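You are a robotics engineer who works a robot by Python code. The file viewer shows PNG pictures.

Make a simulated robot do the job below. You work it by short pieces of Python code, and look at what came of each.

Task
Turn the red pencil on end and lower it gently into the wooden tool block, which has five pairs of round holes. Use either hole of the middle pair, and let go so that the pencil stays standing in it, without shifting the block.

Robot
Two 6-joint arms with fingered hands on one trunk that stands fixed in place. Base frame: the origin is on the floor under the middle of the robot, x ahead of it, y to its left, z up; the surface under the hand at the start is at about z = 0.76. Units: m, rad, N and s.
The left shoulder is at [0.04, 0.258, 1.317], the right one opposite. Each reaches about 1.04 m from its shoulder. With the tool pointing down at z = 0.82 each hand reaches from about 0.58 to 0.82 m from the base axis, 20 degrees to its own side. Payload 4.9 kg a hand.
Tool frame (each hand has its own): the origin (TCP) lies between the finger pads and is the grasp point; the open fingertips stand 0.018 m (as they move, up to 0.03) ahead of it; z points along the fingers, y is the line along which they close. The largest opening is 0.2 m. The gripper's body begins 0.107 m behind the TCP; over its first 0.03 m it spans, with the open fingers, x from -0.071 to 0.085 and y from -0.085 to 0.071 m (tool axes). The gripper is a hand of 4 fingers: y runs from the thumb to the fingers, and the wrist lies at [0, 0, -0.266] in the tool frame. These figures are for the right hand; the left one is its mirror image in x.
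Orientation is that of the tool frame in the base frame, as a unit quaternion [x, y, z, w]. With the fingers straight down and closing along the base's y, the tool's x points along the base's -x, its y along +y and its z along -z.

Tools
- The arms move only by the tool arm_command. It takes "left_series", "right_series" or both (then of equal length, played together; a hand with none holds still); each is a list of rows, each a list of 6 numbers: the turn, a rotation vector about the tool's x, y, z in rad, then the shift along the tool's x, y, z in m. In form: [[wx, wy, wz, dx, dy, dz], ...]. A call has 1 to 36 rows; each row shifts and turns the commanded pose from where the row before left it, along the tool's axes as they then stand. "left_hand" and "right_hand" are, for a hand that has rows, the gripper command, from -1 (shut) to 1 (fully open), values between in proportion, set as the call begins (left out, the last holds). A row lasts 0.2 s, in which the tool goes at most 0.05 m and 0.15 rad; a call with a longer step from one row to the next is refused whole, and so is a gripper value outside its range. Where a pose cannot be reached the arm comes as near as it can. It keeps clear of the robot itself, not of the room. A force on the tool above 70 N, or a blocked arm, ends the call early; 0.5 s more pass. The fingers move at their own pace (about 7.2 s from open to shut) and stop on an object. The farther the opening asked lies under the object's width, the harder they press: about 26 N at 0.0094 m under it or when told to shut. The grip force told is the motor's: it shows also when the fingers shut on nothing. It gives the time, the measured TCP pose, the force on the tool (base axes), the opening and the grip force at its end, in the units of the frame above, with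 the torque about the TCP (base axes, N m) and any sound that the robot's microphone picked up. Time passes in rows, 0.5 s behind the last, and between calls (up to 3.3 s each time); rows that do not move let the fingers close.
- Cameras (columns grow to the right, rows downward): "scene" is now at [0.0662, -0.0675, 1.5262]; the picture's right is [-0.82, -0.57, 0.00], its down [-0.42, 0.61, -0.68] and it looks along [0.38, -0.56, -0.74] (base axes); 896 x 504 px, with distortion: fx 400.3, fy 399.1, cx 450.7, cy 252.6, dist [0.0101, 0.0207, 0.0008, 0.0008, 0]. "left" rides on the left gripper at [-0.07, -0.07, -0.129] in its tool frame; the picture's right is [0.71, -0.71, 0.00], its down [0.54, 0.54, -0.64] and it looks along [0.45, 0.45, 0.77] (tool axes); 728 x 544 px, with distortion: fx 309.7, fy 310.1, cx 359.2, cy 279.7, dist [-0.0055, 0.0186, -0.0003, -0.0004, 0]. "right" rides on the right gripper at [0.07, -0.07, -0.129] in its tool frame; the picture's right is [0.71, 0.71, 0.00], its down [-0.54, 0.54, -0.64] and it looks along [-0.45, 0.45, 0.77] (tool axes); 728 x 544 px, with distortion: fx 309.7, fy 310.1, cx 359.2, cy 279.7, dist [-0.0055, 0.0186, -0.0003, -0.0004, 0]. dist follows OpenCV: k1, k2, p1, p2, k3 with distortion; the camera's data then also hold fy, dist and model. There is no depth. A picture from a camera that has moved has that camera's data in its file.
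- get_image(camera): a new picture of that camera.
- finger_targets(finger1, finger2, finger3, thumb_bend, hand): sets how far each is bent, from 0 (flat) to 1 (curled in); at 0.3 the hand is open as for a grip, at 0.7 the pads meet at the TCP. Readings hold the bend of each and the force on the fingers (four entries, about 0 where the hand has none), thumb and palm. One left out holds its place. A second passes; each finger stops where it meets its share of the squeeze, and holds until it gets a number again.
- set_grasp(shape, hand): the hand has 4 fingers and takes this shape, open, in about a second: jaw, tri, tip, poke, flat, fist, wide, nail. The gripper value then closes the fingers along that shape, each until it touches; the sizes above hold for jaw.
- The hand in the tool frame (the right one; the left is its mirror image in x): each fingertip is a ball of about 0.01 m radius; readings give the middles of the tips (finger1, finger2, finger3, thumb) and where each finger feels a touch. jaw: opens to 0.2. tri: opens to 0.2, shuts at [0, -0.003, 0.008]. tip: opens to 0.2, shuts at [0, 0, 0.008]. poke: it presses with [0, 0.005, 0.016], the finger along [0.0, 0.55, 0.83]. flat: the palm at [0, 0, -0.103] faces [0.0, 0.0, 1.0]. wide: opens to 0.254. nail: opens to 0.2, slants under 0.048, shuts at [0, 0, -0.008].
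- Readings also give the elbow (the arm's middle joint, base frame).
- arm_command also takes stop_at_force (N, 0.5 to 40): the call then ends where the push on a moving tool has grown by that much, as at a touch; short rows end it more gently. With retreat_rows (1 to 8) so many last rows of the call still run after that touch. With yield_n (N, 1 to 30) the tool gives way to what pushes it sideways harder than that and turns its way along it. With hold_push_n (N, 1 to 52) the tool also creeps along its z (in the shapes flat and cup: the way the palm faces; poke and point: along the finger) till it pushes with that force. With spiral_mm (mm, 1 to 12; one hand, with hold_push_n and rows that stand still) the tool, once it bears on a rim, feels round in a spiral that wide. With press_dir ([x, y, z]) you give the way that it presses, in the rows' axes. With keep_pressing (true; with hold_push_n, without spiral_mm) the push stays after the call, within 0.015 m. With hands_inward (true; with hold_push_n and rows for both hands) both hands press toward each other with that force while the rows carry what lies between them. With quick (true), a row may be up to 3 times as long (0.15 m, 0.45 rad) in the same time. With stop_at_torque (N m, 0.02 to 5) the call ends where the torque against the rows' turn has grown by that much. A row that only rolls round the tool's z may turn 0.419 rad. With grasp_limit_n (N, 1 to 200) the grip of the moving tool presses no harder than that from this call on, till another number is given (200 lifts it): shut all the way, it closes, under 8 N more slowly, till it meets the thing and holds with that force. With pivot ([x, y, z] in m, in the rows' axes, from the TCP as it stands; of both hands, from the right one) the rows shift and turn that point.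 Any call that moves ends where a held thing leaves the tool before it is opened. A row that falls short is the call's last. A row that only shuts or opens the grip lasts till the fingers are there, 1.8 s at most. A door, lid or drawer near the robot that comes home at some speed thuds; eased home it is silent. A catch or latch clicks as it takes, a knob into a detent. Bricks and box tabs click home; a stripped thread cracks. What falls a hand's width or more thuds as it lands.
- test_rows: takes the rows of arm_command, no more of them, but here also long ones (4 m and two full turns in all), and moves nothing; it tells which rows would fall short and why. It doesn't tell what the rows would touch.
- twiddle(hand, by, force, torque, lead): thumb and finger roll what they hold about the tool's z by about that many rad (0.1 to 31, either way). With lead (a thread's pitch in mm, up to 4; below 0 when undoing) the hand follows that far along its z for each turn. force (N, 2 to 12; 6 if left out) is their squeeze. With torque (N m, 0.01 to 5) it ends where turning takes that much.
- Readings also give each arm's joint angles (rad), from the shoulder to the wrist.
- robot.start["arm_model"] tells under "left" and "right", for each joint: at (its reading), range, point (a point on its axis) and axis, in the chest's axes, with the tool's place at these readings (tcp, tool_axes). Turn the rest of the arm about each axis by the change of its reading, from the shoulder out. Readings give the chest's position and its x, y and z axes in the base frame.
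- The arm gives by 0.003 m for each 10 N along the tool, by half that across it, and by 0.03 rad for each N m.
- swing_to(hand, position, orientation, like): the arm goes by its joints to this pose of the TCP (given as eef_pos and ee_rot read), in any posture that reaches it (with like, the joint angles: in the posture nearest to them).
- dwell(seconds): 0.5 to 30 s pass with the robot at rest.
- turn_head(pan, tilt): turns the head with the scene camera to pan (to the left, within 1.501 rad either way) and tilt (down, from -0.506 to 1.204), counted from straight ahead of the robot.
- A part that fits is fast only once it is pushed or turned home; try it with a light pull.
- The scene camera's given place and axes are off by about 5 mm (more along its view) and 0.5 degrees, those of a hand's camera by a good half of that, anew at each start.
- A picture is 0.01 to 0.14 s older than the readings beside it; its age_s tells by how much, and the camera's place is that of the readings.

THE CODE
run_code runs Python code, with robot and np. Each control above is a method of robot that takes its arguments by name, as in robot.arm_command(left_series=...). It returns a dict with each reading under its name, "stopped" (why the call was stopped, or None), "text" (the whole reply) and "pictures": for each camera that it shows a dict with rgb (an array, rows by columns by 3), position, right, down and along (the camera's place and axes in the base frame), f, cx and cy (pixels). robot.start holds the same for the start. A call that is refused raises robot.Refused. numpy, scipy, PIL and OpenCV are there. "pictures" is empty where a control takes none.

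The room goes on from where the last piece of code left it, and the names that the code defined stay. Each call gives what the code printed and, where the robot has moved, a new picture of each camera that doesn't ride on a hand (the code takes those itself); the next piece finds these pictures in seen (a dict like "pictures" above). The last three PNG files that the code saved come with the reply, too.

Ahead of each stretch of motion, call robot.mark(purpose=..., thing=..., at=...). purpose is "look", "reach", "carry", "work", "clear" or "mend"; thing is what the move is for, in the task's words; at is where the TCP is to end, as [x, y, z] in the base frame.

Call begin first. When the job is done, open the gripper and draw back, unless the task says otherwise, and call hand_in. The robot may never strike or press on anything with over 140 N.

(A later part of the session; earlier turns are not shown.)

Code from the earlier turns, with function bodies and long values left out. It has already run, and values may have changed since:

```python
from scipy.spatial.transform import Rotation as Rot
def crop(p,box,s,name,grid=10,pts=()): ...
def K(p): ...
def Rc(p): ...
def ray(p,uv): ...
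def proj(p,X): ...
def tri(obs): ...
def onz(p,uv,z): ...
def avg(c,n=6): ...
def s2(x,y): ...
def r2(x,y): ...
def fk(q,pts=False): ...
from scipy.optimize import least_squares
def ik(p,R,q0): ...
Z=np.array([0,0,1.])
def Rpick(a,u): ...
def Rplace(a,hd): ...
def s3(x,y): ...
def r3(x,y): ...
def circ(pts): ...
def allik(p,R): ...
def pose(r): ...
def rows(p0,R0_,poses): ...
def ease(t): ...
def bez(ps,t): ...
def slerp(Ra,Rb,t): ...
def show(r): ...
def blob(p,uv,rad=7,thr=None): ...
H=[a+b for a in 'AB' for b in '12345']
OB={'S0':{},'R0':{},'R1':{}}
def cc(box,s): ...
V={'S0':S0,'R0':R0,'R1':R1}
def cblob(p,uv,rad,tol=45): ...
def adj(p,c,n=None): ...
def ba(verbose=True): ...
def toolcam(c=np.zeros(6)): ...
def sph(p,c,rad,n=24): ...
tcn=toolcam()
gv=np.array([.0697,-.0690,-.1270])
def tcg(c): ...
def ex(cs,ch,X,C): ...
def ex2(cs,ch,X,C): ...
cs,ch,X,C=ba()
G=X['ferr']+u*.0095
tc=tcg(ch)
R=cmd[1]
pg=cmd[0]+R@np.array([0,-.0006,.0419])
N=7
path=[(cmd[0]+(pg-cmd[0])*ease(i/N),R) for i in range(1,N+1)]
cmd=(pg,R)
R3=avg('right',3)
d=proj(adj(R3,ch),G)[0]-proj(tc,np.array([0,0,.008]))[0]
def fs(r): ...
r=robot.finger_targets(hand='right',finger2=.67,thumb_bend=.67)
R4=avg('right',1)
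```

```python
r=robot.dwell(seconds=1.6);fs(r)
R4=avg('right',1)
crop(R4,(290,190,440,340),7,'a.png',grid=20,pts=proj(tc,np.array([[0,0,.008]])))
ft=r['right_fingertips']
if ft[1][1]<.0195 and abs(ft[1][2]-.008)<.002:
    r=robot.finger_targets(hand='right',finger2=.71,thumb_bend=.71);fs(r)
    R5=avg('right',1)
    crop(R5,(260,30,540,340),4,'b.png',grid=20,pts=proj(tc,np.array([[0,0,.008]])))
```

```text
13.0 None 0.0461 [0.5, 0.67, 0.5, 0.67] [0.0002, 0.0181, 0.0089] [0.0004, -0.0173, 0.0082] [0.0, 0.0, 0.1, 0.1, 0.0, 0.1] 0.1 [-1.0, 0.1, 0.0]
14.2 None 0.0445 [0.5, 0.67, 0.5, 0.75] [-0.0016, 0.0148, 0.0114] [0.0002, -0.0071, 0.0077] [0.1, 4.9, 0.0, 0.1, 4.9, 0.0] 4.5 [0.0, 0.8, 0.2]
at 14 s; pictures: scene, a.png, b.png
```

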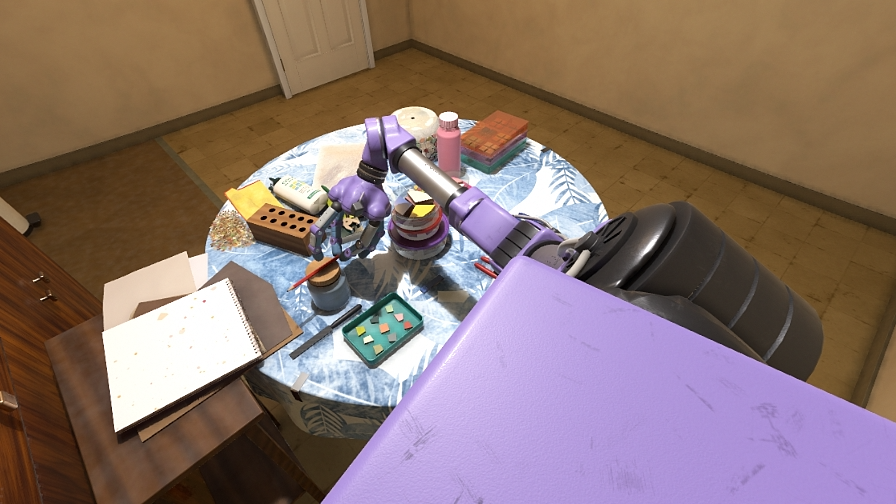

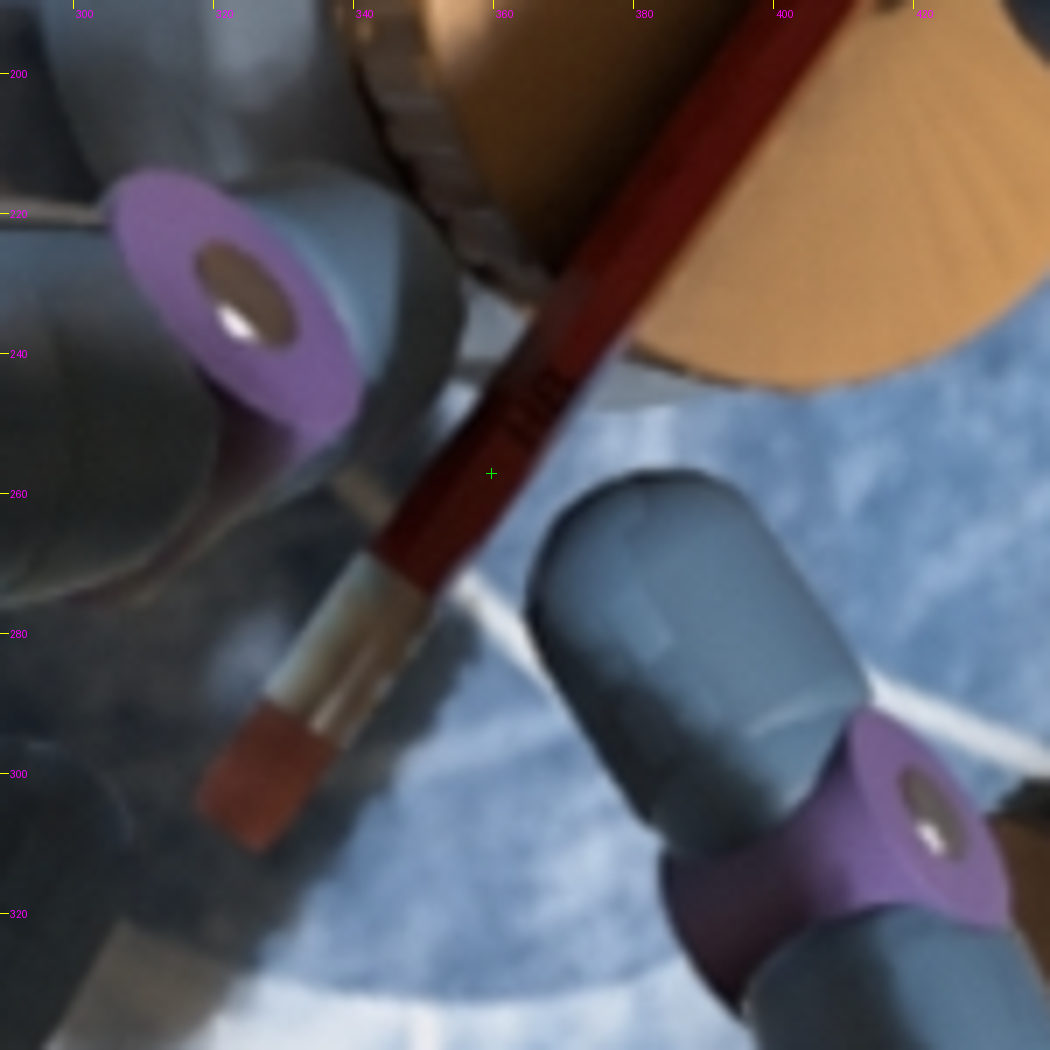

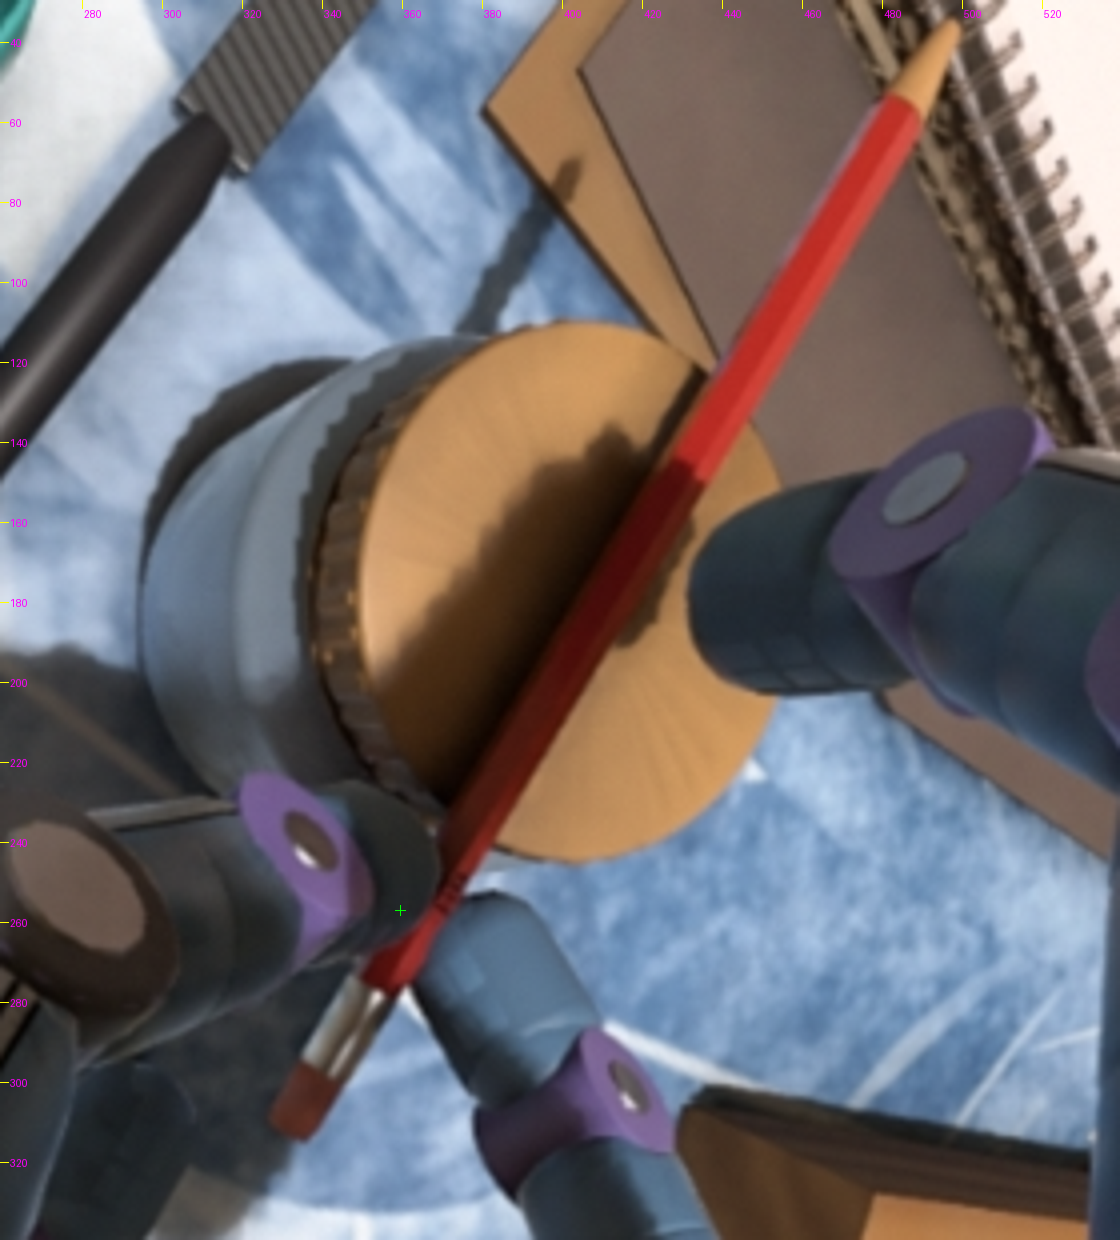

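```python
R=cmd[1];pl=cmd[0]+np.array([0,0,.035]);N=6
robot.mark(purpose='carry',thing='red pencil',at=[.845,-.45,.92])
r=robot.arm_command(right_series=rows(*cmd,[(cmd[0]+(pl-cmd[0])*ease(i/N),R) for i in range(1,N+1)]));show(r);cmd=(pl,R)
R6=avg('right',3);S6=avg('scene',4);r6=r
crop(R6,(300,15,530,330),4,'b.png',grid=20)
crop(S6,(265,220,365,300),12,'a.png')
```

```text
stopped None
time_s 15.9
right_eef_pos [0.6172, -0.4329, 0.9088]
right_ee_rot [0.737, 0.606, 0.233, -0.191]
right_wrist_force [-0.3, 1.0, -0.9]
right_torque [-0.04, 0.0, -0.03]
right_width 0.0445
right_finger_force 4.7
right_shape fingers
right_bend [0.5, 0.67, 0.5, 0.72]
right_finger forces [0.0, 5.1, 0.0, 0.0, 4.9, 0.0]
right_fingertips [[0.0588, 0.0004, 0.0076], [-0.0013, 0.0153, 0.0091], [-0.0592, 0.0002, 0.0077], [0.0, -0.0066, 0.0076]]
right_touch [None, [-0.0023, 0.0073, 0.0095], None, [-0.0017, -0.0004, 0.0086]]
right_joint angles [0.48, 0.656, 0.0, 1.239, -2.695, 2.176, 2.492]
right_elbow [0.2038, -0.4839, 1.0676]
right joints allow a turn about the tool's z of [0.524, -5.411]
at 16 s; pictures: scene, b.png, a.png
```

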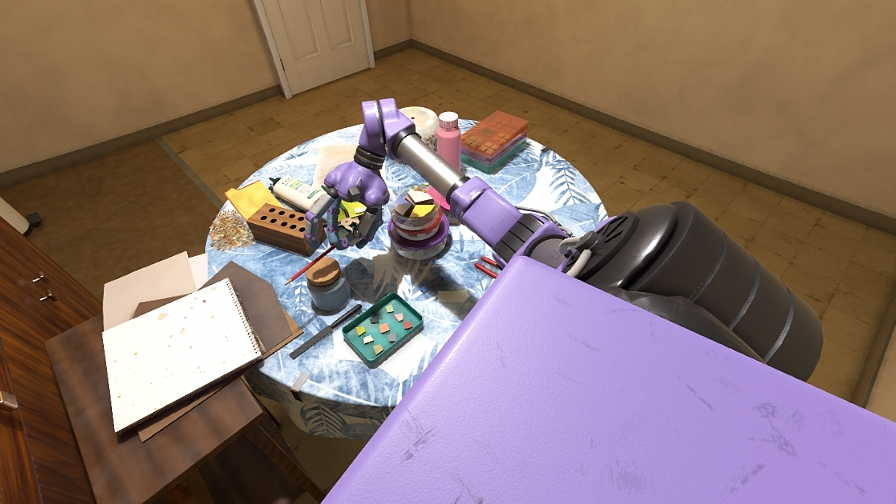

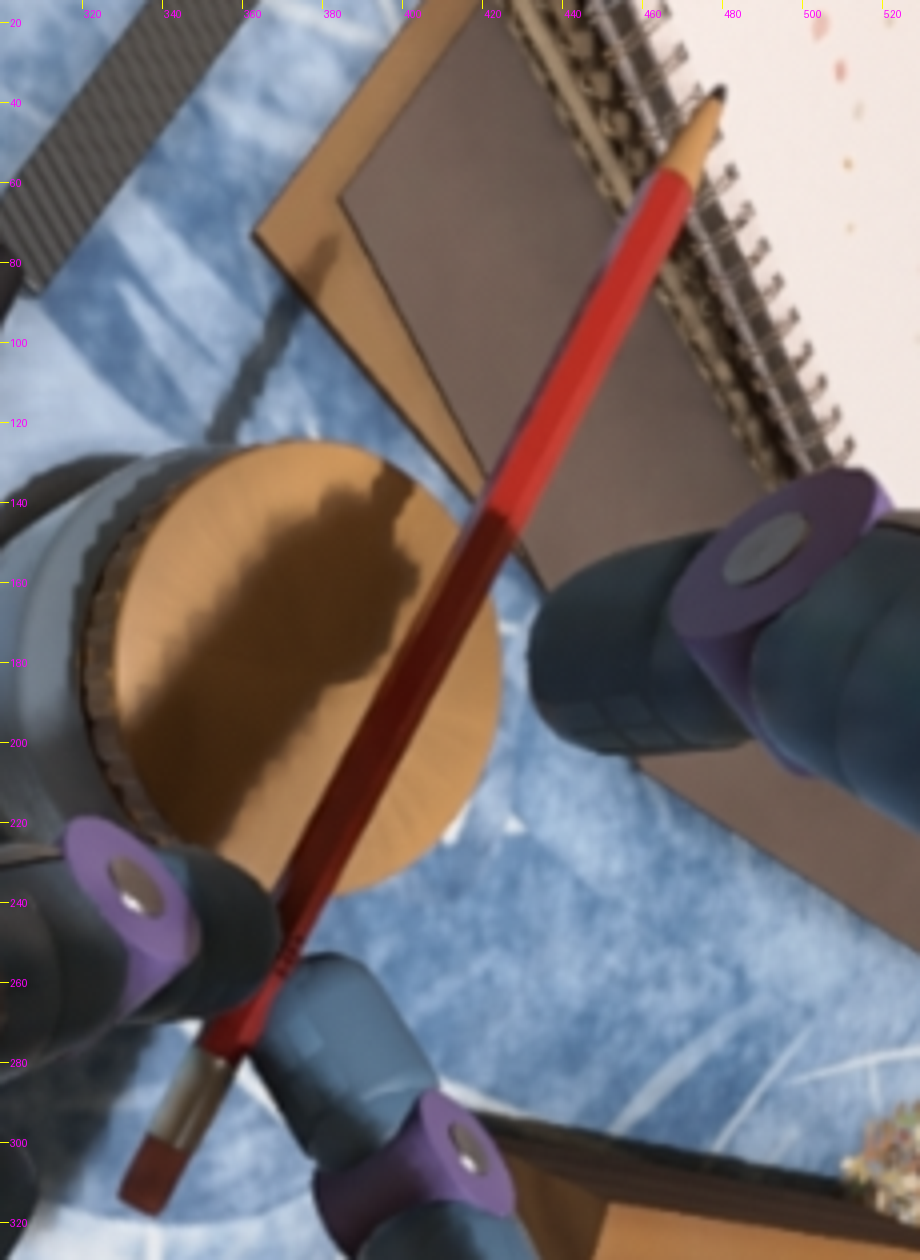

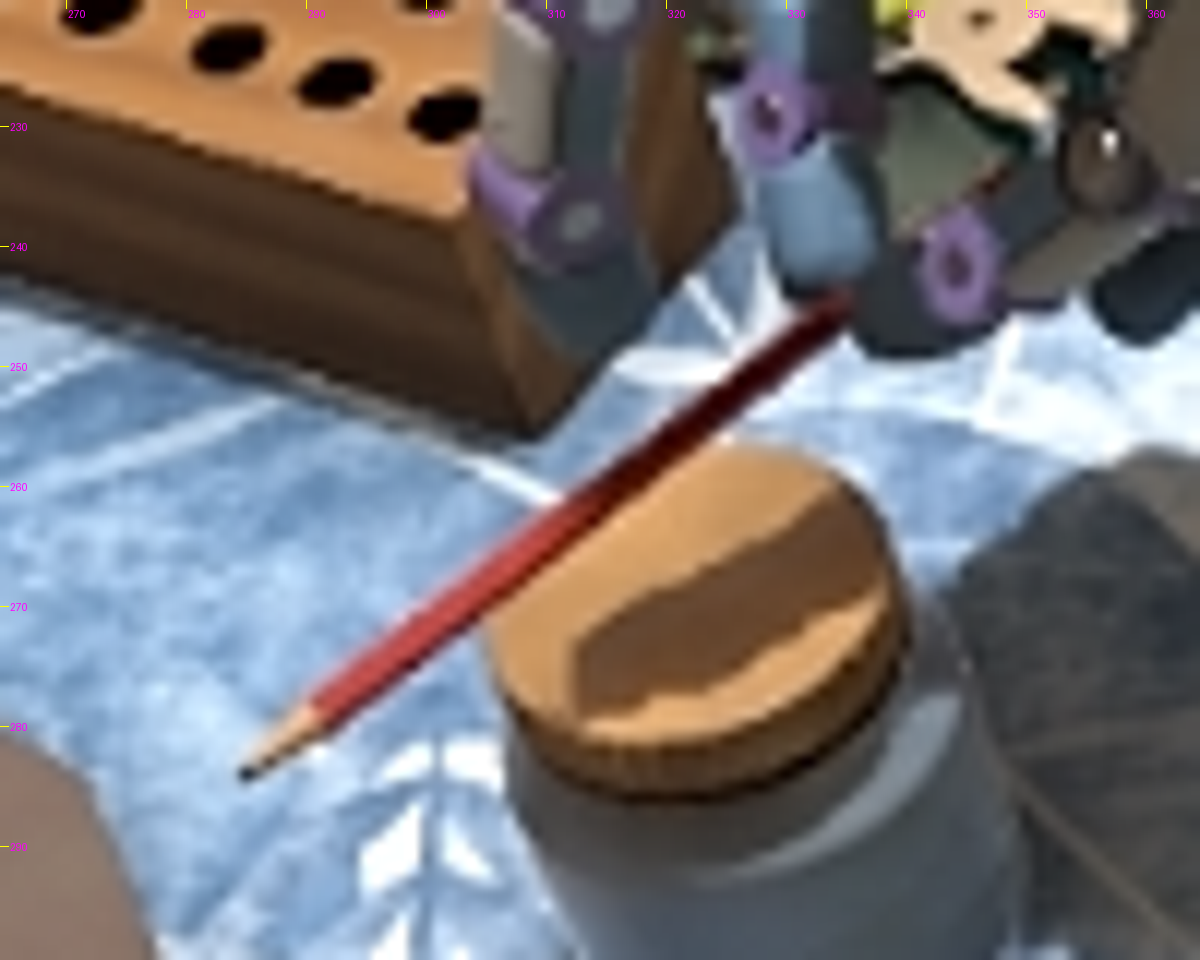

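```python
L_f=np.linalg.norm(X['ferr']-X['eraser']);L_c=np.linalg.norm(X['cone']-X['eraser']);L_t=.1755
Ls=dict(eraser=0,ferr=L_f,cone=L_c,tip=L_t)
def toolpose(pic):
    Rt=Rc(pic)@Rc(tcn).T;return pic['position']-Rt@gv,Rt
def fitpencil(pic,oh,os_,grip,tp_=None):
    p,R=tp_ or toolpose(pic)
    def f(x):
        e=x[:3];d=x[3:]/np.linalg.norm(x[3:]);r=[[(np.linalg.norm(x[3:])-1)*100]]
        for k,v in oh.items(): r.append((proj(tc,e+d*Ls[k])[0]-v)/.7)
        for k,v in os_.items(): r.append((proj(C['S0'],p+R@(e+d*Ls[k]))[0]-v)/.5)
        r.append(np.cross(np.array(grip)-e,d)/.001)
        return np.concatenate(r)
    s=least_squares(f,[-.027,0,-.01,.82,0,.57]);e=s.x[:3];d=s.x[3:]/np.linalg.norm(s.x[3:])
    print('res',s.fun.round(1));print('tool e',e,'d',d,'lean',np.degrees(np.arctan2(d[2],d[0])),'world tip',p+R@(e+d*L_t),'dir',R@d)
    return e,d
f=cc((300,15),4);g=cc((265,220),12)
e_,d_=fitpencil(R6,dict(eraser=f(138,1206),ferr=f(220,1053),cone=f(678,176),tip=f(722,86)),dict(cone=g(318,716),tip=g(240,778)),[-.001,.004,.0088])
def Rplace2(d,hd):
    h=np.array([np.cos(hd),np.sin(hd),0]);w=np.array([0,0,1.])-d*d[2];w/=np.linalg.norm(w)
    return np.array([-Z,h,np.cross(-Z,h)]).T@np.array([d,w,np.cross(d,w)])
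HOLE=X['B3'].copy()
Rp=Rplace2(d_,np.radians(24));tipT=e_+d_*L_t
pp=HOLE+Z*.035-Rp@tipT
N=22
path=[(bez([cmd[0],cmd[0]+[.02,0,.11],pp+[-.08,0,.05],pp],ease(i/N)),slerp(cmd[1],Rp,ease(i/N))) for i in range(1,N+1)]
q=np.array(r6['right_joint angles'])
for p,R in path:
    q,e=ik(p,R,q);print(p.round(3),q.round(2),round(e,4),(p+R@tipT).round(3))
print(ik(pp-Z*.1,Rp,q))
rw=rows(*cmd,path);print(np.linalg.norm(np.array(rw)[:,:3],axis=1).max())
print(robot.test_rows(right_series=rw)['text'])
```

```text
res [ 0.   0.5 -0.1  0.1 -0.7 -1.5  2.4  1.6 -1.6  0.7  0.2  0.9 -0.2  0.5
  0.5 -0.5]
tool e [-0.0276  0.008  -0.0116] d [ 0.7948 -0.1397  0.5905] lean 36.6112263747559 world tip [ 0.6283 -0.2905  0.8979] dir [ 0.0541  0.9982 -0.0268]
[ 0.618 -0.434  0.91 ] [ 0.48  0.66  0.    1.25 -2.7   2.18  2.49] 0.0 [ 0.628 -0.289  0.898]
[ 0.619 -0.434  0.916] [ 0.48  0.66  0.    1.27 -2.71  2.18  2.46] 0.0 [ 0.626 -0.289  0.901]
[ 0.621 -0.434  0.925] [ 0.48  0.67  0.    1.3  -2.72  2.18  2.43] 0.0 [ 0.623 -0.29   0.906]
[ 0.625 -0.435  0.936] [ 0.49  0.67  0.    1.33 -2.75  2.19  2.37] 0.0 [ 0.62  -0.291  0.911]
[ 0.63  -0.435  0.948] [ 0.49  0.67  0.    1.36 -2.78  2.19  2.31] 0.0 [ 0.618 -0.293  0.916]
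[ 0.638 -0.436  0.962] [ 0.51  0.67  0.    1.4  -2.81  2.19  2.23] 0.0 [ 0.617 -0.297  0.921]
[ 0.648 -0.437  0.975] [ 0.52  0.66  0.    1.42 -2.85  2.18  2.14] 0.0 [ 0.619 -0.303  0.924]
[ 0.66  -0.438  0.988] [ 0.54  0.66  0.    1.45 -2.86  2.15  2.05] 0.0017 [ 0.625 -0.311  0.926]
[ 0.675 -0.439  1.   ] [ 0.54  0.66  0.    1.47 -2.86  2.1   1.95] 0.0044 [ 0.633 -0.321  0.926]
[ 0.691 -0.441  1.011] [ 0.56  0.65  0.    1.48 -2.86  2.03  1.85] 0.0062 [ 0.646 -0.333  0.924]
[ 0.709 -0.443  1.019] [ 0.57  0.63  0.    1.47 -2.86  1.97  1.74] 0.0065 [ 0.662 -0.346  0.921]
[ 0.728 -0.444  1.025] [ 0.59  0.61  0.    1.46 -2.86  1.9   1.63] 0.0052 [ 0.681 -0.36   0.916]
[ 0.746 -0.446  1.029] [ 0.61  0.59  0.    1.43 -2.86  1.82  1.51] 0.002 [ 0.703 -0.374  0.91 ]
[ 0.765 -0.448  1.031] [ 0.62  0.57  0.    1.4  -2.84  1.74  1.39] 0.0 [ 0.726 -0.388  0.903]
[ 0.782 -0.449  1.03 ] [ 0.63  0.56  0.    1.36 -2.8   1.64  1.28] 0.0 [ 0.75  -0.401  0.896]
[ 0.798 -0.45   1.028] [ 0.64  0.55  0.    1.32 -2.75  1.55  1.16] 0.0 [ 0.773 -0.413  0.889]
[ 0.812 -0.45   1.025] [ 0.65  0.54  0.    1.28 -2.69  1.48  1.04] 0.0 [ 0.794 -0.423  0.883]
[ 0.824 -0.451  1.021] [ 0.66  0.53  0.    1.23 -2.64  1.41  0.93] 0.0 [ 0.813 -0.431  0.877]
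[ 0.833 -0.451  1.017] [ 0.67  0.52  0.    1.19 -2.6   1.36  0.83] 0.0 [ 0.829 -0.437  0.872]
[ 0.84  -0.451  1.013] [ 0.68  0.51  0.    1.15 -2.56  1.32  0.75] 0.0 [ 0.841 -0.442  0.868]
[ 0.844 -0.451  1.011] [ 0.68  0.51  0.    1.13 -2.53  1.3   0.7 ] 0.0 [ 0.849 -0.444  0.865]
[ 0.846 -0.451  1.01 ] [ 0.69  0.51  0.    1.12 -2.52  1.29  0.68] 0.0 [ 0.851 -0.445  0.864]
(array([ 0.6461,  0.459 ,  0.    ,  0.9456, -2.4021,  1.1091,  0.5579]), np.float64(8.464468123007498e-14))
0.1570477243216707
right hand would fall short: row 10, 11, 12 (row 10: joint 4 at its end (1 is at the shoulder); short by 0.017 m and 0.105 rad; another posture of the arm reaches the last pose)
right fingertips at the last pose, as now bent (base frame): [[0.816, -0.453, 0.958], [0.849, -0.434, 1.006], [0.887, -0.444, 1.052], [0.853, -0.455, 1.004]]
at 16 s; pictures: scene
```

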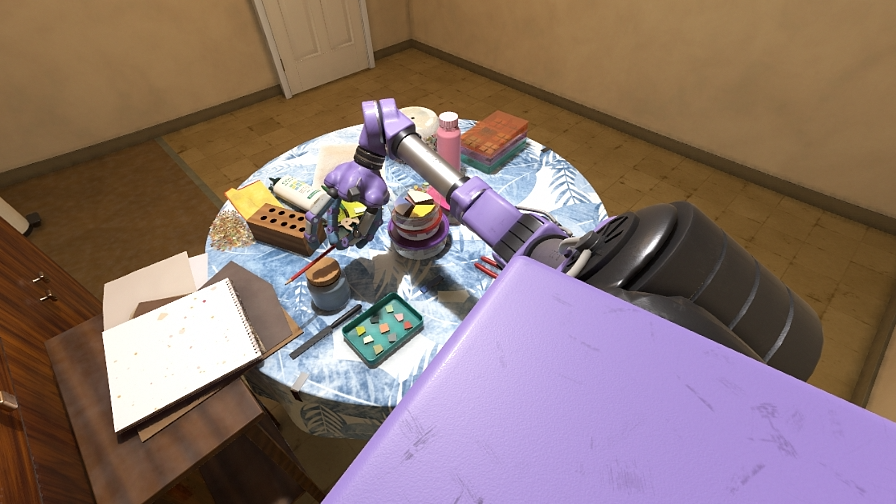

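```python
qa,_=ik(*cmd,np.array(r6['right_joint angles']));qb,_=ik(pp,Rp,q)
N=26
path=[]
for i in range(1,N+1):
    t=ease(i/N);R=fk(qa*(1-t)+qb*t)[1]
    path.append((bez([cmd[0],cmd[0]+[.04,0,.09],pp+[-.07,0,.035],pp],t),R))
path[-1]=(pp,Rp)
q=qa;ok=True
for p,R in path:
    q,e=ik(p,R,q);tw=p+R@tipT;print(p.round(3),q.round(2),round(e,4),tw.round(3));ok&=e<1e-4 and q[4]>-2.8 and (tw[2]>.89 or tw[0]>.72) and tw[2]>.86
rw=rows(*cmd,path);m=np.linalg.norm(np.array(rw)[:,:3],axis=1).max();print(m)
t=robot.test_rows(right_series=rw)['text'];print(t)
assert ok and m<.15 and 'every row is in reach' in t
robot.mark(purpose='carry',thing='red pencil',at=[float(v) for v in pp-Z*.09])
r=robot.arm_command(right_series=rw);show(r);cmd=(pp,Rp);r7=r
R7=avg('right',3);S7=avg('scene',5)
crop(R7,(300,0,580,330),4,'b.png',grid=20,pts=proj(adj(R7,ch),np.array([HOLE,HOLE+Z*.035])))
crop(S7,(225,140,335,245),11,'a.png',pts=proj(C['S0'],np.array([HOLE,HOLE+Z*.035])))
print(pp)
```

```text
[ 0.618 -0.434  0.91 ] [ 0.48  0.66  0.    1.24 -2.69  2.17  2.49] 0.0 [ 0.629 -0.289  0.898]
[ 0.619 -0.434  0.913] [ 0.48  0.66  0.    1.25 -2.68  2.17  2.47] 0.0 [ 0.628 -0.289  0.901]
[ 0.622 -0.434  0.918] [ 0.48  0.67  0.    1.27 -2.67  2.15  2.44] 0.0 [ 0.626 -0.289  0.905]
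[ 0.626 -0.434  0.925] [ 0.48  0.67  0.    1.28 -2.66  2.14  2.4 ] 0.0 [ 0.625 -0.289  0.91 ]
[ 0.631 -0.435  0.933] [ 0.48  0.68  0.    1.3  -2.65  2.12  2.35] 0.0 [ 0.624 -0.29   0.915]
[ 0.638 -0.435  0.942] [ 0.49  0.68  0.    1.31 -2.64  2.1   2.29] 0.0 [ 0.623 -0.292  0.92 ]
[ 0.646 -0.436  0.952] [ 0.49  0.68  0.    1.33 -2.63  2.07  2.22] 0.0 [ 0.624 -0.294  0.924]
[ 0.655 -0.436  0.962] [ 0.51  0.69  0.    1.34 -2.62  2.04  2.14] 0.0 [ 0.626 -0.298  0.928]
[ 0.666 -0.437  0.972] [ 0.52  0.68  0.    1.34 -2.62  2.01  2.06] 0.0 [ 0.63  -0.303  0.93 ]
[ 0.678 -0.439  0.982] [ 0.54  0.68  0.    1.34 -2.62  1.98  1.96] 0.0 [ 0.636 -0.309  0.93 ]
[ 0.691 -0.44   0.991] [ 0.55  0.67  0.    1.34 -2.61  1.94  1.86] 0.0 [ 0.645 -0.316  0.929]
[ 0.705 -0.441  0.999] [ 0.57  0.66  0.    1.33 -2.61  1.9   1.76] 0.0 [ 0.656 -0.325  0.926]
[ 0.72  -0.443  1.006] [ 0.59  0.65  0.    1.32 -2.61  1.86  1.65] 0.0 [ 0.669 -0.335  0.921]
[ 0.735 -0.444  1.012] [ 0.61  0.64  0.    1.3  -2.61  1.81  1.54] 0.0 [ 0.685 -0.346  0.916]
[ 0.75  -0.446  1.016] [ 0.63  0.62  0.    1.29 -2.61  1.75  1.43] 0.0 [ 0.702 -0.358  0.91 ]
[ 0.765 -0.447  1.019] [ 0.64  0.61  0.    1.27 -2.61  1.7   1.33] 0.0 [ 0.721 -0.37   0.904]
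[ 0.779 -0.448  1.021] [ 0.65  0.59  0.    1.25 -2.6   1.64  1.22] 0.0 [ 0.74  -0.382  0.897]
[ 0.792 -0.449  1.021] [ 0.66  0.58  0.    1.22 -2.59  1.58  1.13] 0.0 [ 0.76  -0.393  0.891]
[ 0.804 -0.45   1.021] [ 0.67  0.56  0.    1.2  -2.58  1.53  1.04] 0.0 [ 0.778 -0.404  0.885]
[ 0.815 -0.45   1.02 ] [ 0.68  0.55  0.    1.19 -2.57  1.47  0.95] 0.0 [ 0.796 -0.414  0.88 ]
[ 0.824 -0.451  1.018] [ 0.68  0.54  0.    1.17 -2.56  1.42  0.88] 0.0 [ 0.812 -0.423  0.875]
[ 0.832 -0.451  1.016] [ 0.68  0.53  0.    1.15 -2.55  1.38  0.81] 0.0 [ 0.825 -0.431  0.871]
[ 0.838 -0.451  1.013] [ 0.68  0.52  0.    1.14 -2.54  1.34  0.76] 0.0 [ 0.836 -0.437  0.868]
[ 0.842 -0.451  1.012] [ 0.69  0.51  0.    1.13 -2.53  1.31  0.72] 0.0 [ 0.844 -0.441  0.866]
[ 0.845 -0.451  1.01 ] [ 0.69  0.51  0.    1.12 -2.53  1.3   0.69] 0.0 [ 0.85  -0.444  0.865]
[ 0.846 -0.451  1.01 ] [ 0.69  0.51  0.    1.12 -2.52  1.29  0.68] 0.0 [ 0.851 -0.445  0.864]
0.13548920477180024
every row is in reach
right fingertips at the last pose, as now bent (base frame): [[0.816, -0.453, 0.958], [0.849, -0.433, 1.006], [0.887, -0.444, 1.052], [0.853, -0.455, 1.004]]
stopped None
time_s 21.4
right_eef_pos [0.8457, -0.4504, 1.0091]
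right_ee_rot [-0.109, 0.885, 0.133, 0.432]
right_wrist_force [-0.4, -0.5, -0.2]
right_torque [0.02, -0.01, 0.02]
right_width 0.0445
right_finger_force 5.0
right_shape fingers
right_bend [0.5, 0.67, 0.5, 0.72]
right_finger forces [0.0, 5.1, 0.1, 0.1, 4.9, 0.0]
right_fingertips [[0.0588, 0.0004, 0.0076], [-0.0013, 0.0153, 0.0091], [-0.0592, 0.0002, 0.0077], [0.0, -0.0066, 0.0076]]
right_touch [None, [-0.0023, 0.0078, 0.0097], None, [-0.0008, -0.0004, 0.0095]]
right_joint angles [0.689, 0.508, 0.0, 1.117, -2.527, 1.293, 0.681]
right_elbow [0.2714, -0.437, 1.0905]
right joints allow a turn about the tool's z of [2.269, -3.665]
[ 0.8457 -0.4512  1.0098]
at 21 s; pictures: scene, b.png, a.png
```

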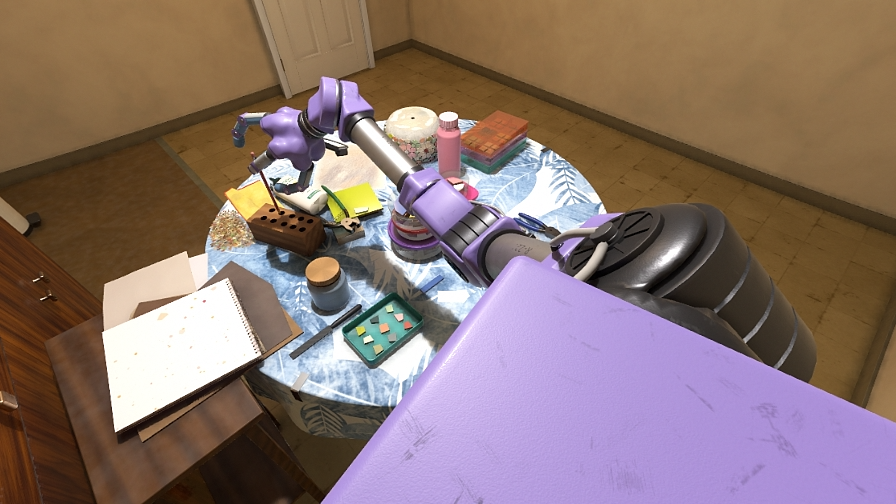

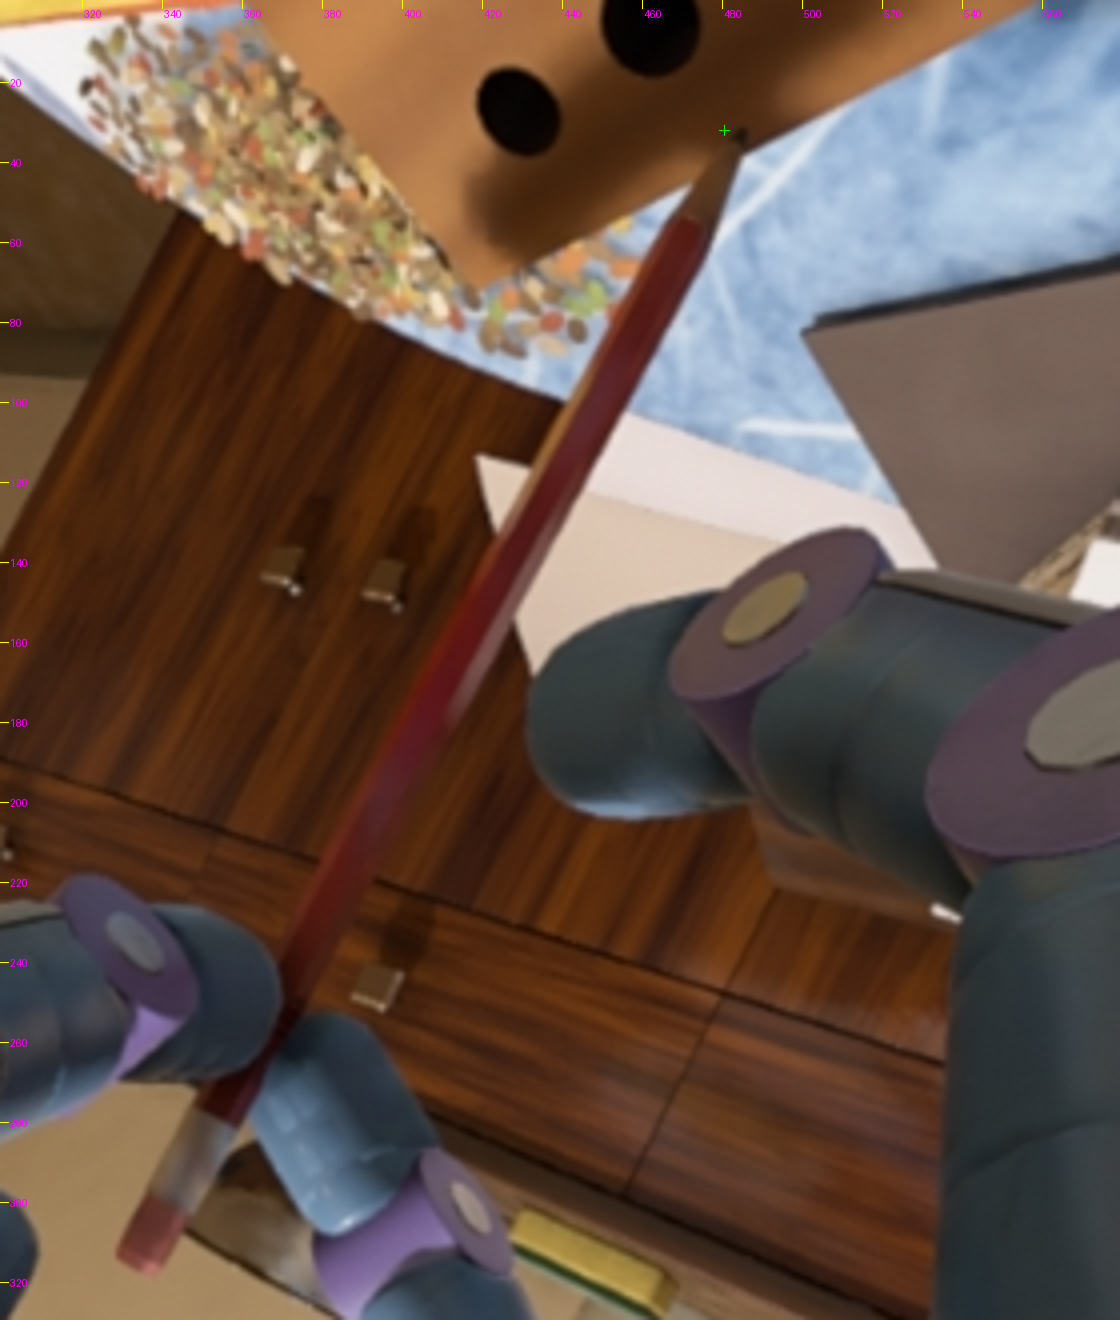

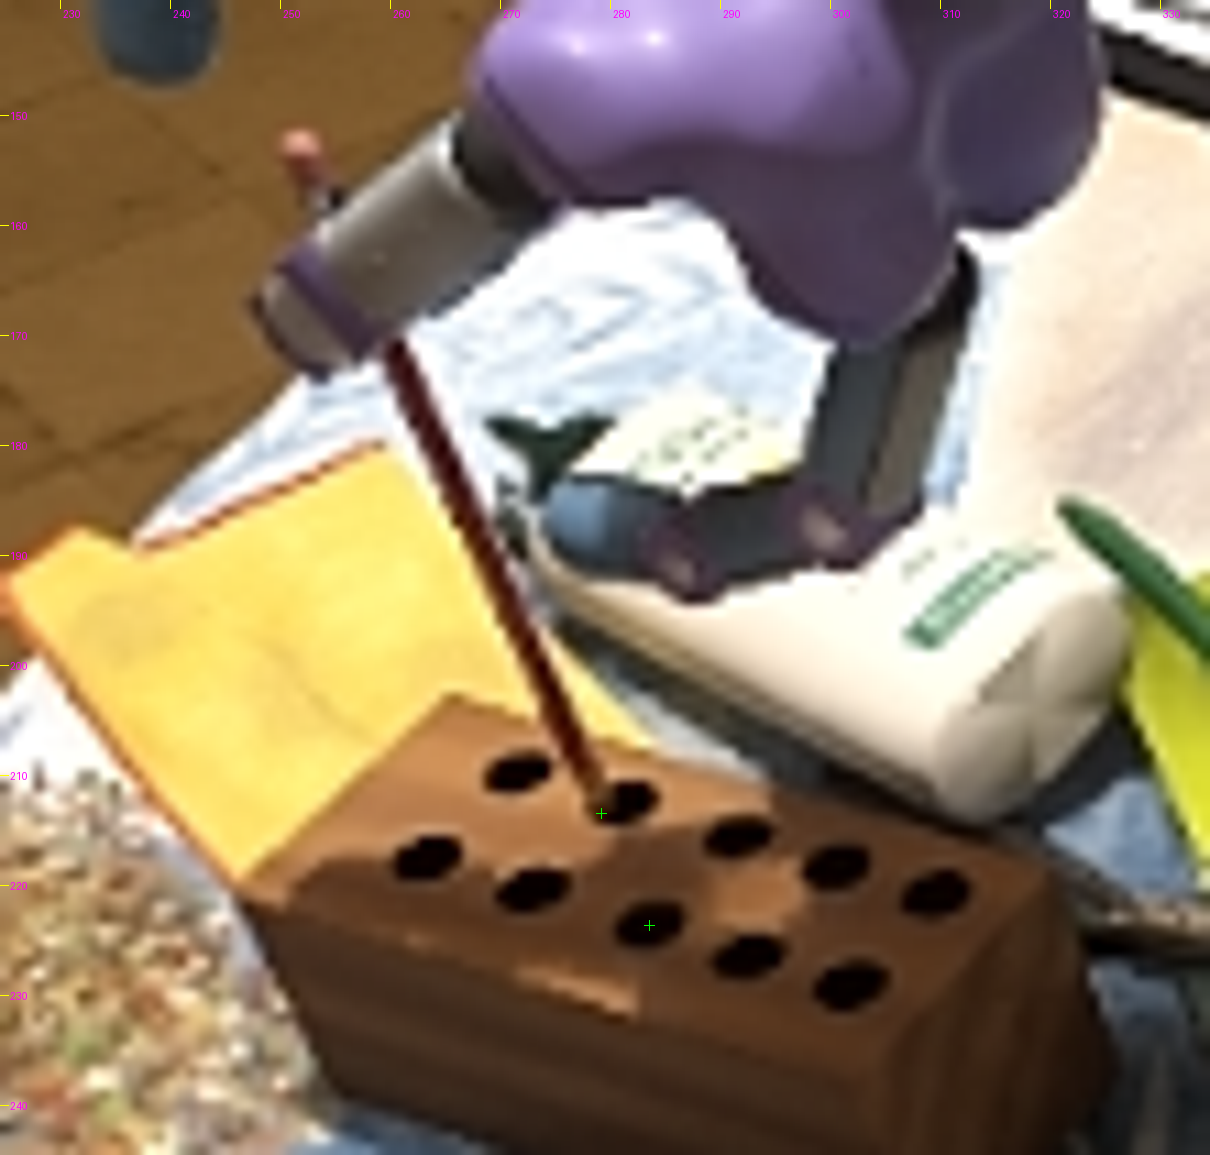

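```python
f=cc((300,0),4);g=cc((225,140),11)
V['R7']=R7;OB['R7']=dict(B5=f(519,111.5),c3=f(477,288))
print(proj(adj(R7,ch),np.array([X['B5'],X['c3']])),OB['R7'])
cs,ch,X,C=ba();tc=tcg(ch);HOLE=X['B3'].copy()
def toolfromcam(cam):
    Rt=Rc(cam)@Rc(tc).T;return cam['position']-Rt@tc['position'],Rt
tp7=toolfromcam(C['R7']);print(tp7[0],cmd[0])
e_,d_=fitpencil(R7,dict(eraser=f(137,1260),ferr=f(219,1117),cone=f(691,224),tip=f(745,127)),dict(eraser=g(298,143),cone=g(583,773)),[-.001,.004,.0092],tp7)
print(HOLE)
```

```text
[[429.3522  28.3069]
 [421.6874  73.0196]] {'B5': array([429.25 ,  27.375]), 'c3': array([418.75,  71.5 ])}
chi2 26.573149980453955 121 
cs [-0.0005 -0.0016 -0.0032  0.0043 -0.0044  0.0045] [0.0022 0.0023 0.0035 0.0026 0.0026 0.0029] 
ch [-0.0012  0.0001 -0.0007 -0.0024  0.0023  0.0007] [0.0004 0.0005 0.0006 0.0017 0.0015 0.002 ] 
 [[ 0.0002 -0.0001 -0.0001  0.0003  0.0008 -0.0003]
 [-0.0002 -0.0002  0.0004  0.0001 -0.0009  0.0002]
 [ 0.0001  0.0006 -0.0003 -0.0008  0.0004  0.0001]
 [ 0.      0.      0.0001 -0.0001  0.0001  0.    ]]
A3 [ 0.8585 -0.4778  0.829 ] [0.0012 0.0005 0.0012]
B3 [ 0.8514 -0.4454  0.829 ] [0.0012 0.0006 0.0012]
b1 [ 0.7857 -0.5113  0.7648] [0.0026 0.0008 0.0032]
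b2 [ 0.7719 -0.4365  0.7609] [0.0021 0.0009 0.0028]
c1 [ 0.7865 -0.5125  0.8306] [0.0026 0.0008 0.0028]
c2 [ 0.7702 -0.436   0.8298] [0.002  0.0007 0.0022]
c3 [ 0.9435 -0.3985  0.8286] [0.0019 0.0011 0.0016]
c4 [ 0.9599 -0.474   0.8287] [0.0037 0.001  0.0028]
cone [ 0.6427 -0.3058  0.8668] [0.0007 0.0009 0.0012]
eraser [ 0.6117 -0.4625  0.8665] [0.0007 0.0005 0.0012]
ferr [ 0.6165 -0.4393  0.8667] [0.0007 0.0005 0.0012]
lid [ 0.6267 -0.3783  0.8614] [0.001  0.0008 0.0017]
tG [ 0.4889 -0.4238  0.7697] [0.0007 0.0008 0.0019]
tW [ 0.4747 -0.3364  0.7695] [0.0007 0.001  0.0018]
tY [ 0.5037 -0.344   0.7691] [0.0007 0.0009 0.0017]
[ 0.8456 -0.4506  1.0109] [ 0.8457 -0.4512  1.0098]
res [ 0.   0.3  1.1  0.1 -2.1 -0.4  2.1  0.5 -1.1  0.2  0.3  1.  -2.1  0.1
 -0.2 -0.2]
tool e [-0.0288  0.0087 -0.0097] d [ 0.8142 -0.1456  0.562 ] lean 34.615900157108335 world tip [ 0.8473 -0.4459  0.8654] dir [-0.0333 -0.0145 -0.9993]
[ 0.8514 -0.4454  0.829 ]
at 21 s; pictures: none, as the robot has not moved
```

```python
tipT=e_+d_*L_t
for uv in((491,152),(578,178)):
    o,d=ray(tc,uv);k=o+d*(-.011-o[1])/d[1];k[1]=0;print('knuckle',k,'above point',(tipT-k)@d_)
off=tp7[0]+tp7[1]@tipT-(cmd[0]+cmd[1]@tipT);print(off)
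Rp=Rplace2(d_,np.radians(24));pq=HOLE+Z*.005-Rp@tipT-off
N=7
path=[(cmd[0]+(pq-cmd[0])*ease(i/N),slerp(cmd[1],Rp,ease(i/N))) for i in range(1,N+1)]
robot.mark(purpose='carry',thing='red pencil',at=[float(v) for v in pq-Z*.06])
r=robot.arm_command(right_series=rows(*cmd,path));show(r);cmd=(pq,Rp);r8=r
R8=avg('right',3);S8=avg('scene',5)
crop(R8,(420,0,560,110),8,'b.png',grid=10,pts=proj(adj(R8,ch),np.array([HOLE,HOLE+Z*.005,HOLE+Z*.03,HOLE+Z*.05])))
crop(S8,(240,150,325,240),12,'a.png',pts=proj(C['S0'],np.array([HOLE,HOLE+Z*.005,HOLE+Z*.05,HOLE+Z*.1,HOLE+Z*.18])))
print(pq)
```

```text
knuckle [ 0.0768  0.     -0.0142] above point 0.09071793037568283
knuckle [ 0.0859  0.     -0.0537] above point 0.10555582019034579
[-0.0005  0.0008  0.0011]
stopped None
time_s 23.3
right_eef_pos [0.8455, -0.4537, 0.9776]
right_ee_rot [-0.107, 0.878, 0.138, 0.446]
right_wrist_force [-0.2, -0.4, 1.2]
right_torque [-0.01, 0.0, 0.02]
right_width 0.0445
right_finger_force 5.2
right_shape fingers
right_bend [0.5, 0.67, 0.5, 0.72]
right_finger forces [0.1, 5.0, 0.1, 0.1, 4.8, 0.1]
right_fingertips [[0.0588, 0.0004, 0.0076], [-0.0013, 0.0153, 0.0091], [-0.0592, 0.0002, 0.0077], [0.0, -0.0066, 0.0076]]
right_touch [None, [-0.0019, 0.0076, 0.0095], None, [-0.0011, 0.0004, 0.0091]]
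right_joint angles [0.649, 0.504, 0.0, 1.08, -2.431, 1.196, 0.644]
right_elbow [0.2661, -0.4374, 1.074]
right joints allow a turn about the tool's z of [2.269, -3.665]
[ 0.8454 -0.4531  0.9782]
at 23 s; pictures: scene, b.png, a.png
```

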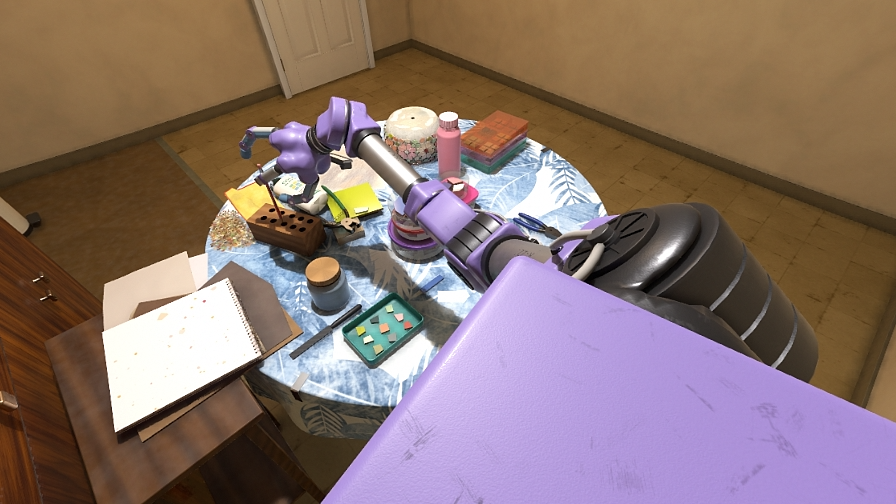

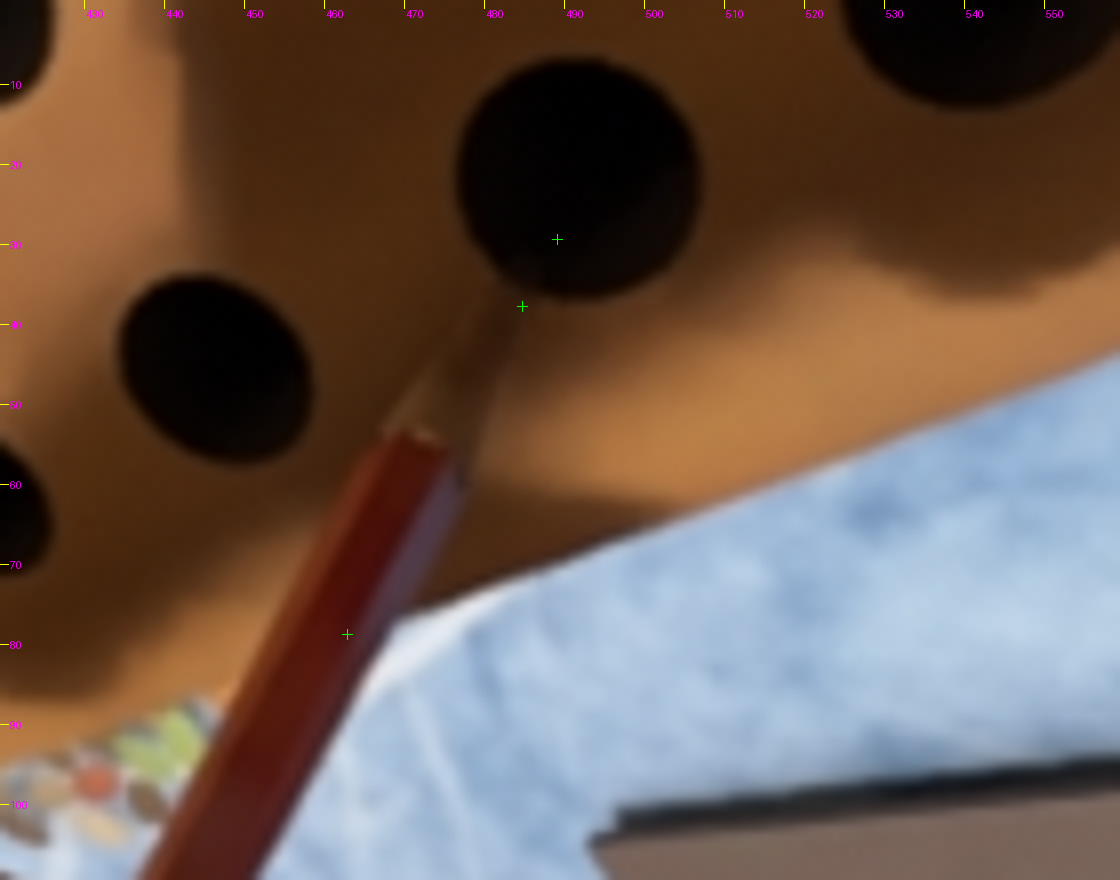

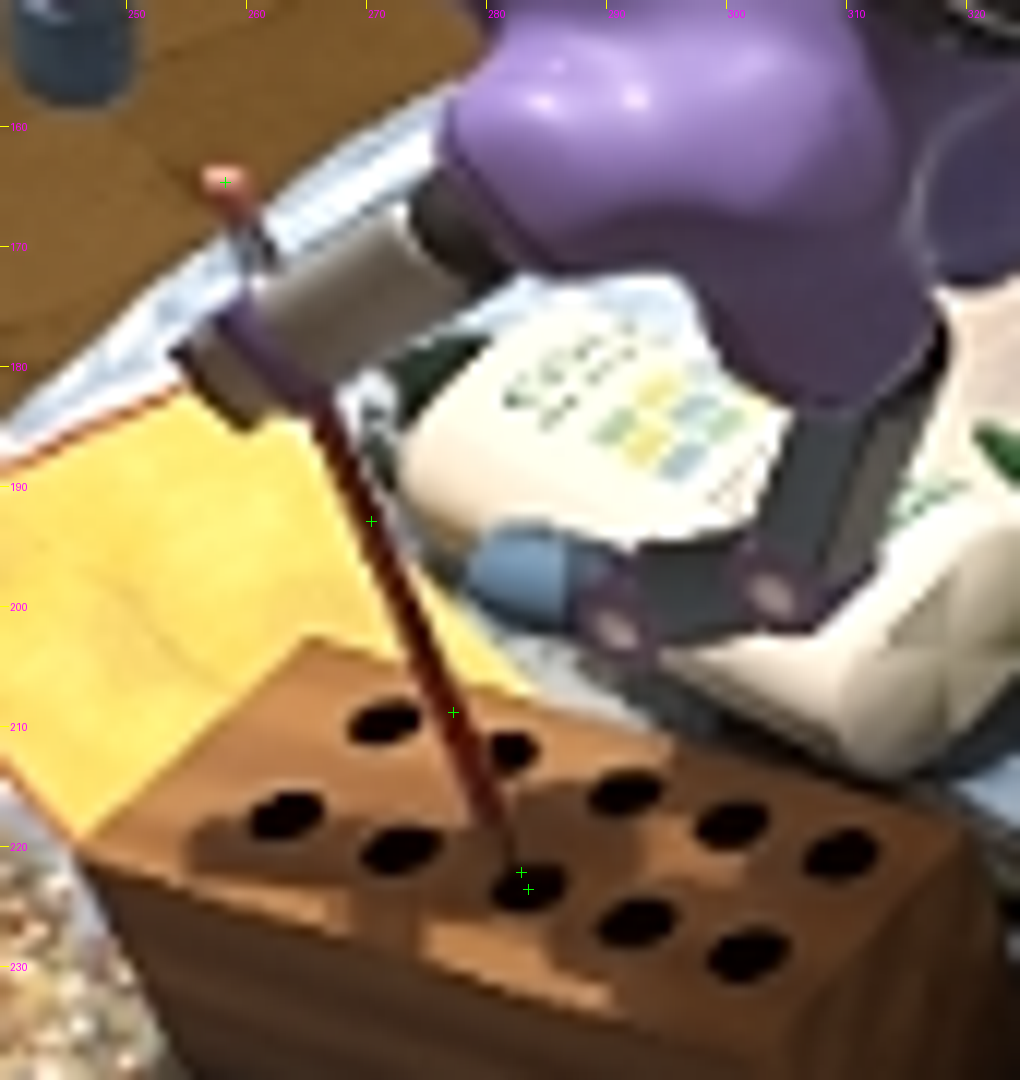

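```python
R8=avg('right',4)
cam=adj(R8,ch)
print({k:v for k,v in R8.items() if k in('position','right','down','along','age_s')},toolpose(R8)[0],Rot.from_matrix(cmd[1].T@toolpose(R8)[1]).as_rotvec())
th=np.linspace(0,2*np.pi,12,endpoint=False)
ring=lambda k:X[k]+.0082*np.c_[np.cos(th),np.sin(th),0*th]
gam=lambda p:(255*(p['rgb']/255.)**.55).astype(np.uint8)
crop(gam(R8),(340,0,640,130),5,'b.png',grid=20,pts=proj(cam,np.vstack([ring(k) for k in H]+[X['c3']])))
crop(gam(R7),(340,0,640,130),5,'a.png',grid=20,pts=proj(adj(R7,ch),np.vstack([ring(k) for k in H]+[X['c3']])))
```

```text
{'position': array([ 0.7293, -0.5671,  0.9829]), 'right': array([-0.6287,  0.6172, -0.4731]), 'down': array([-0.3407,  0.3282,  0.881 ]), 'along': array([0.699 , 0.7151, 0.0041]), 'age_s': 0.116} [ 0.8439 -0.4549  0.978 ] [-0.0006  0.0016 -0.0018]
at 23 s; pictures: b.png, a.png
```

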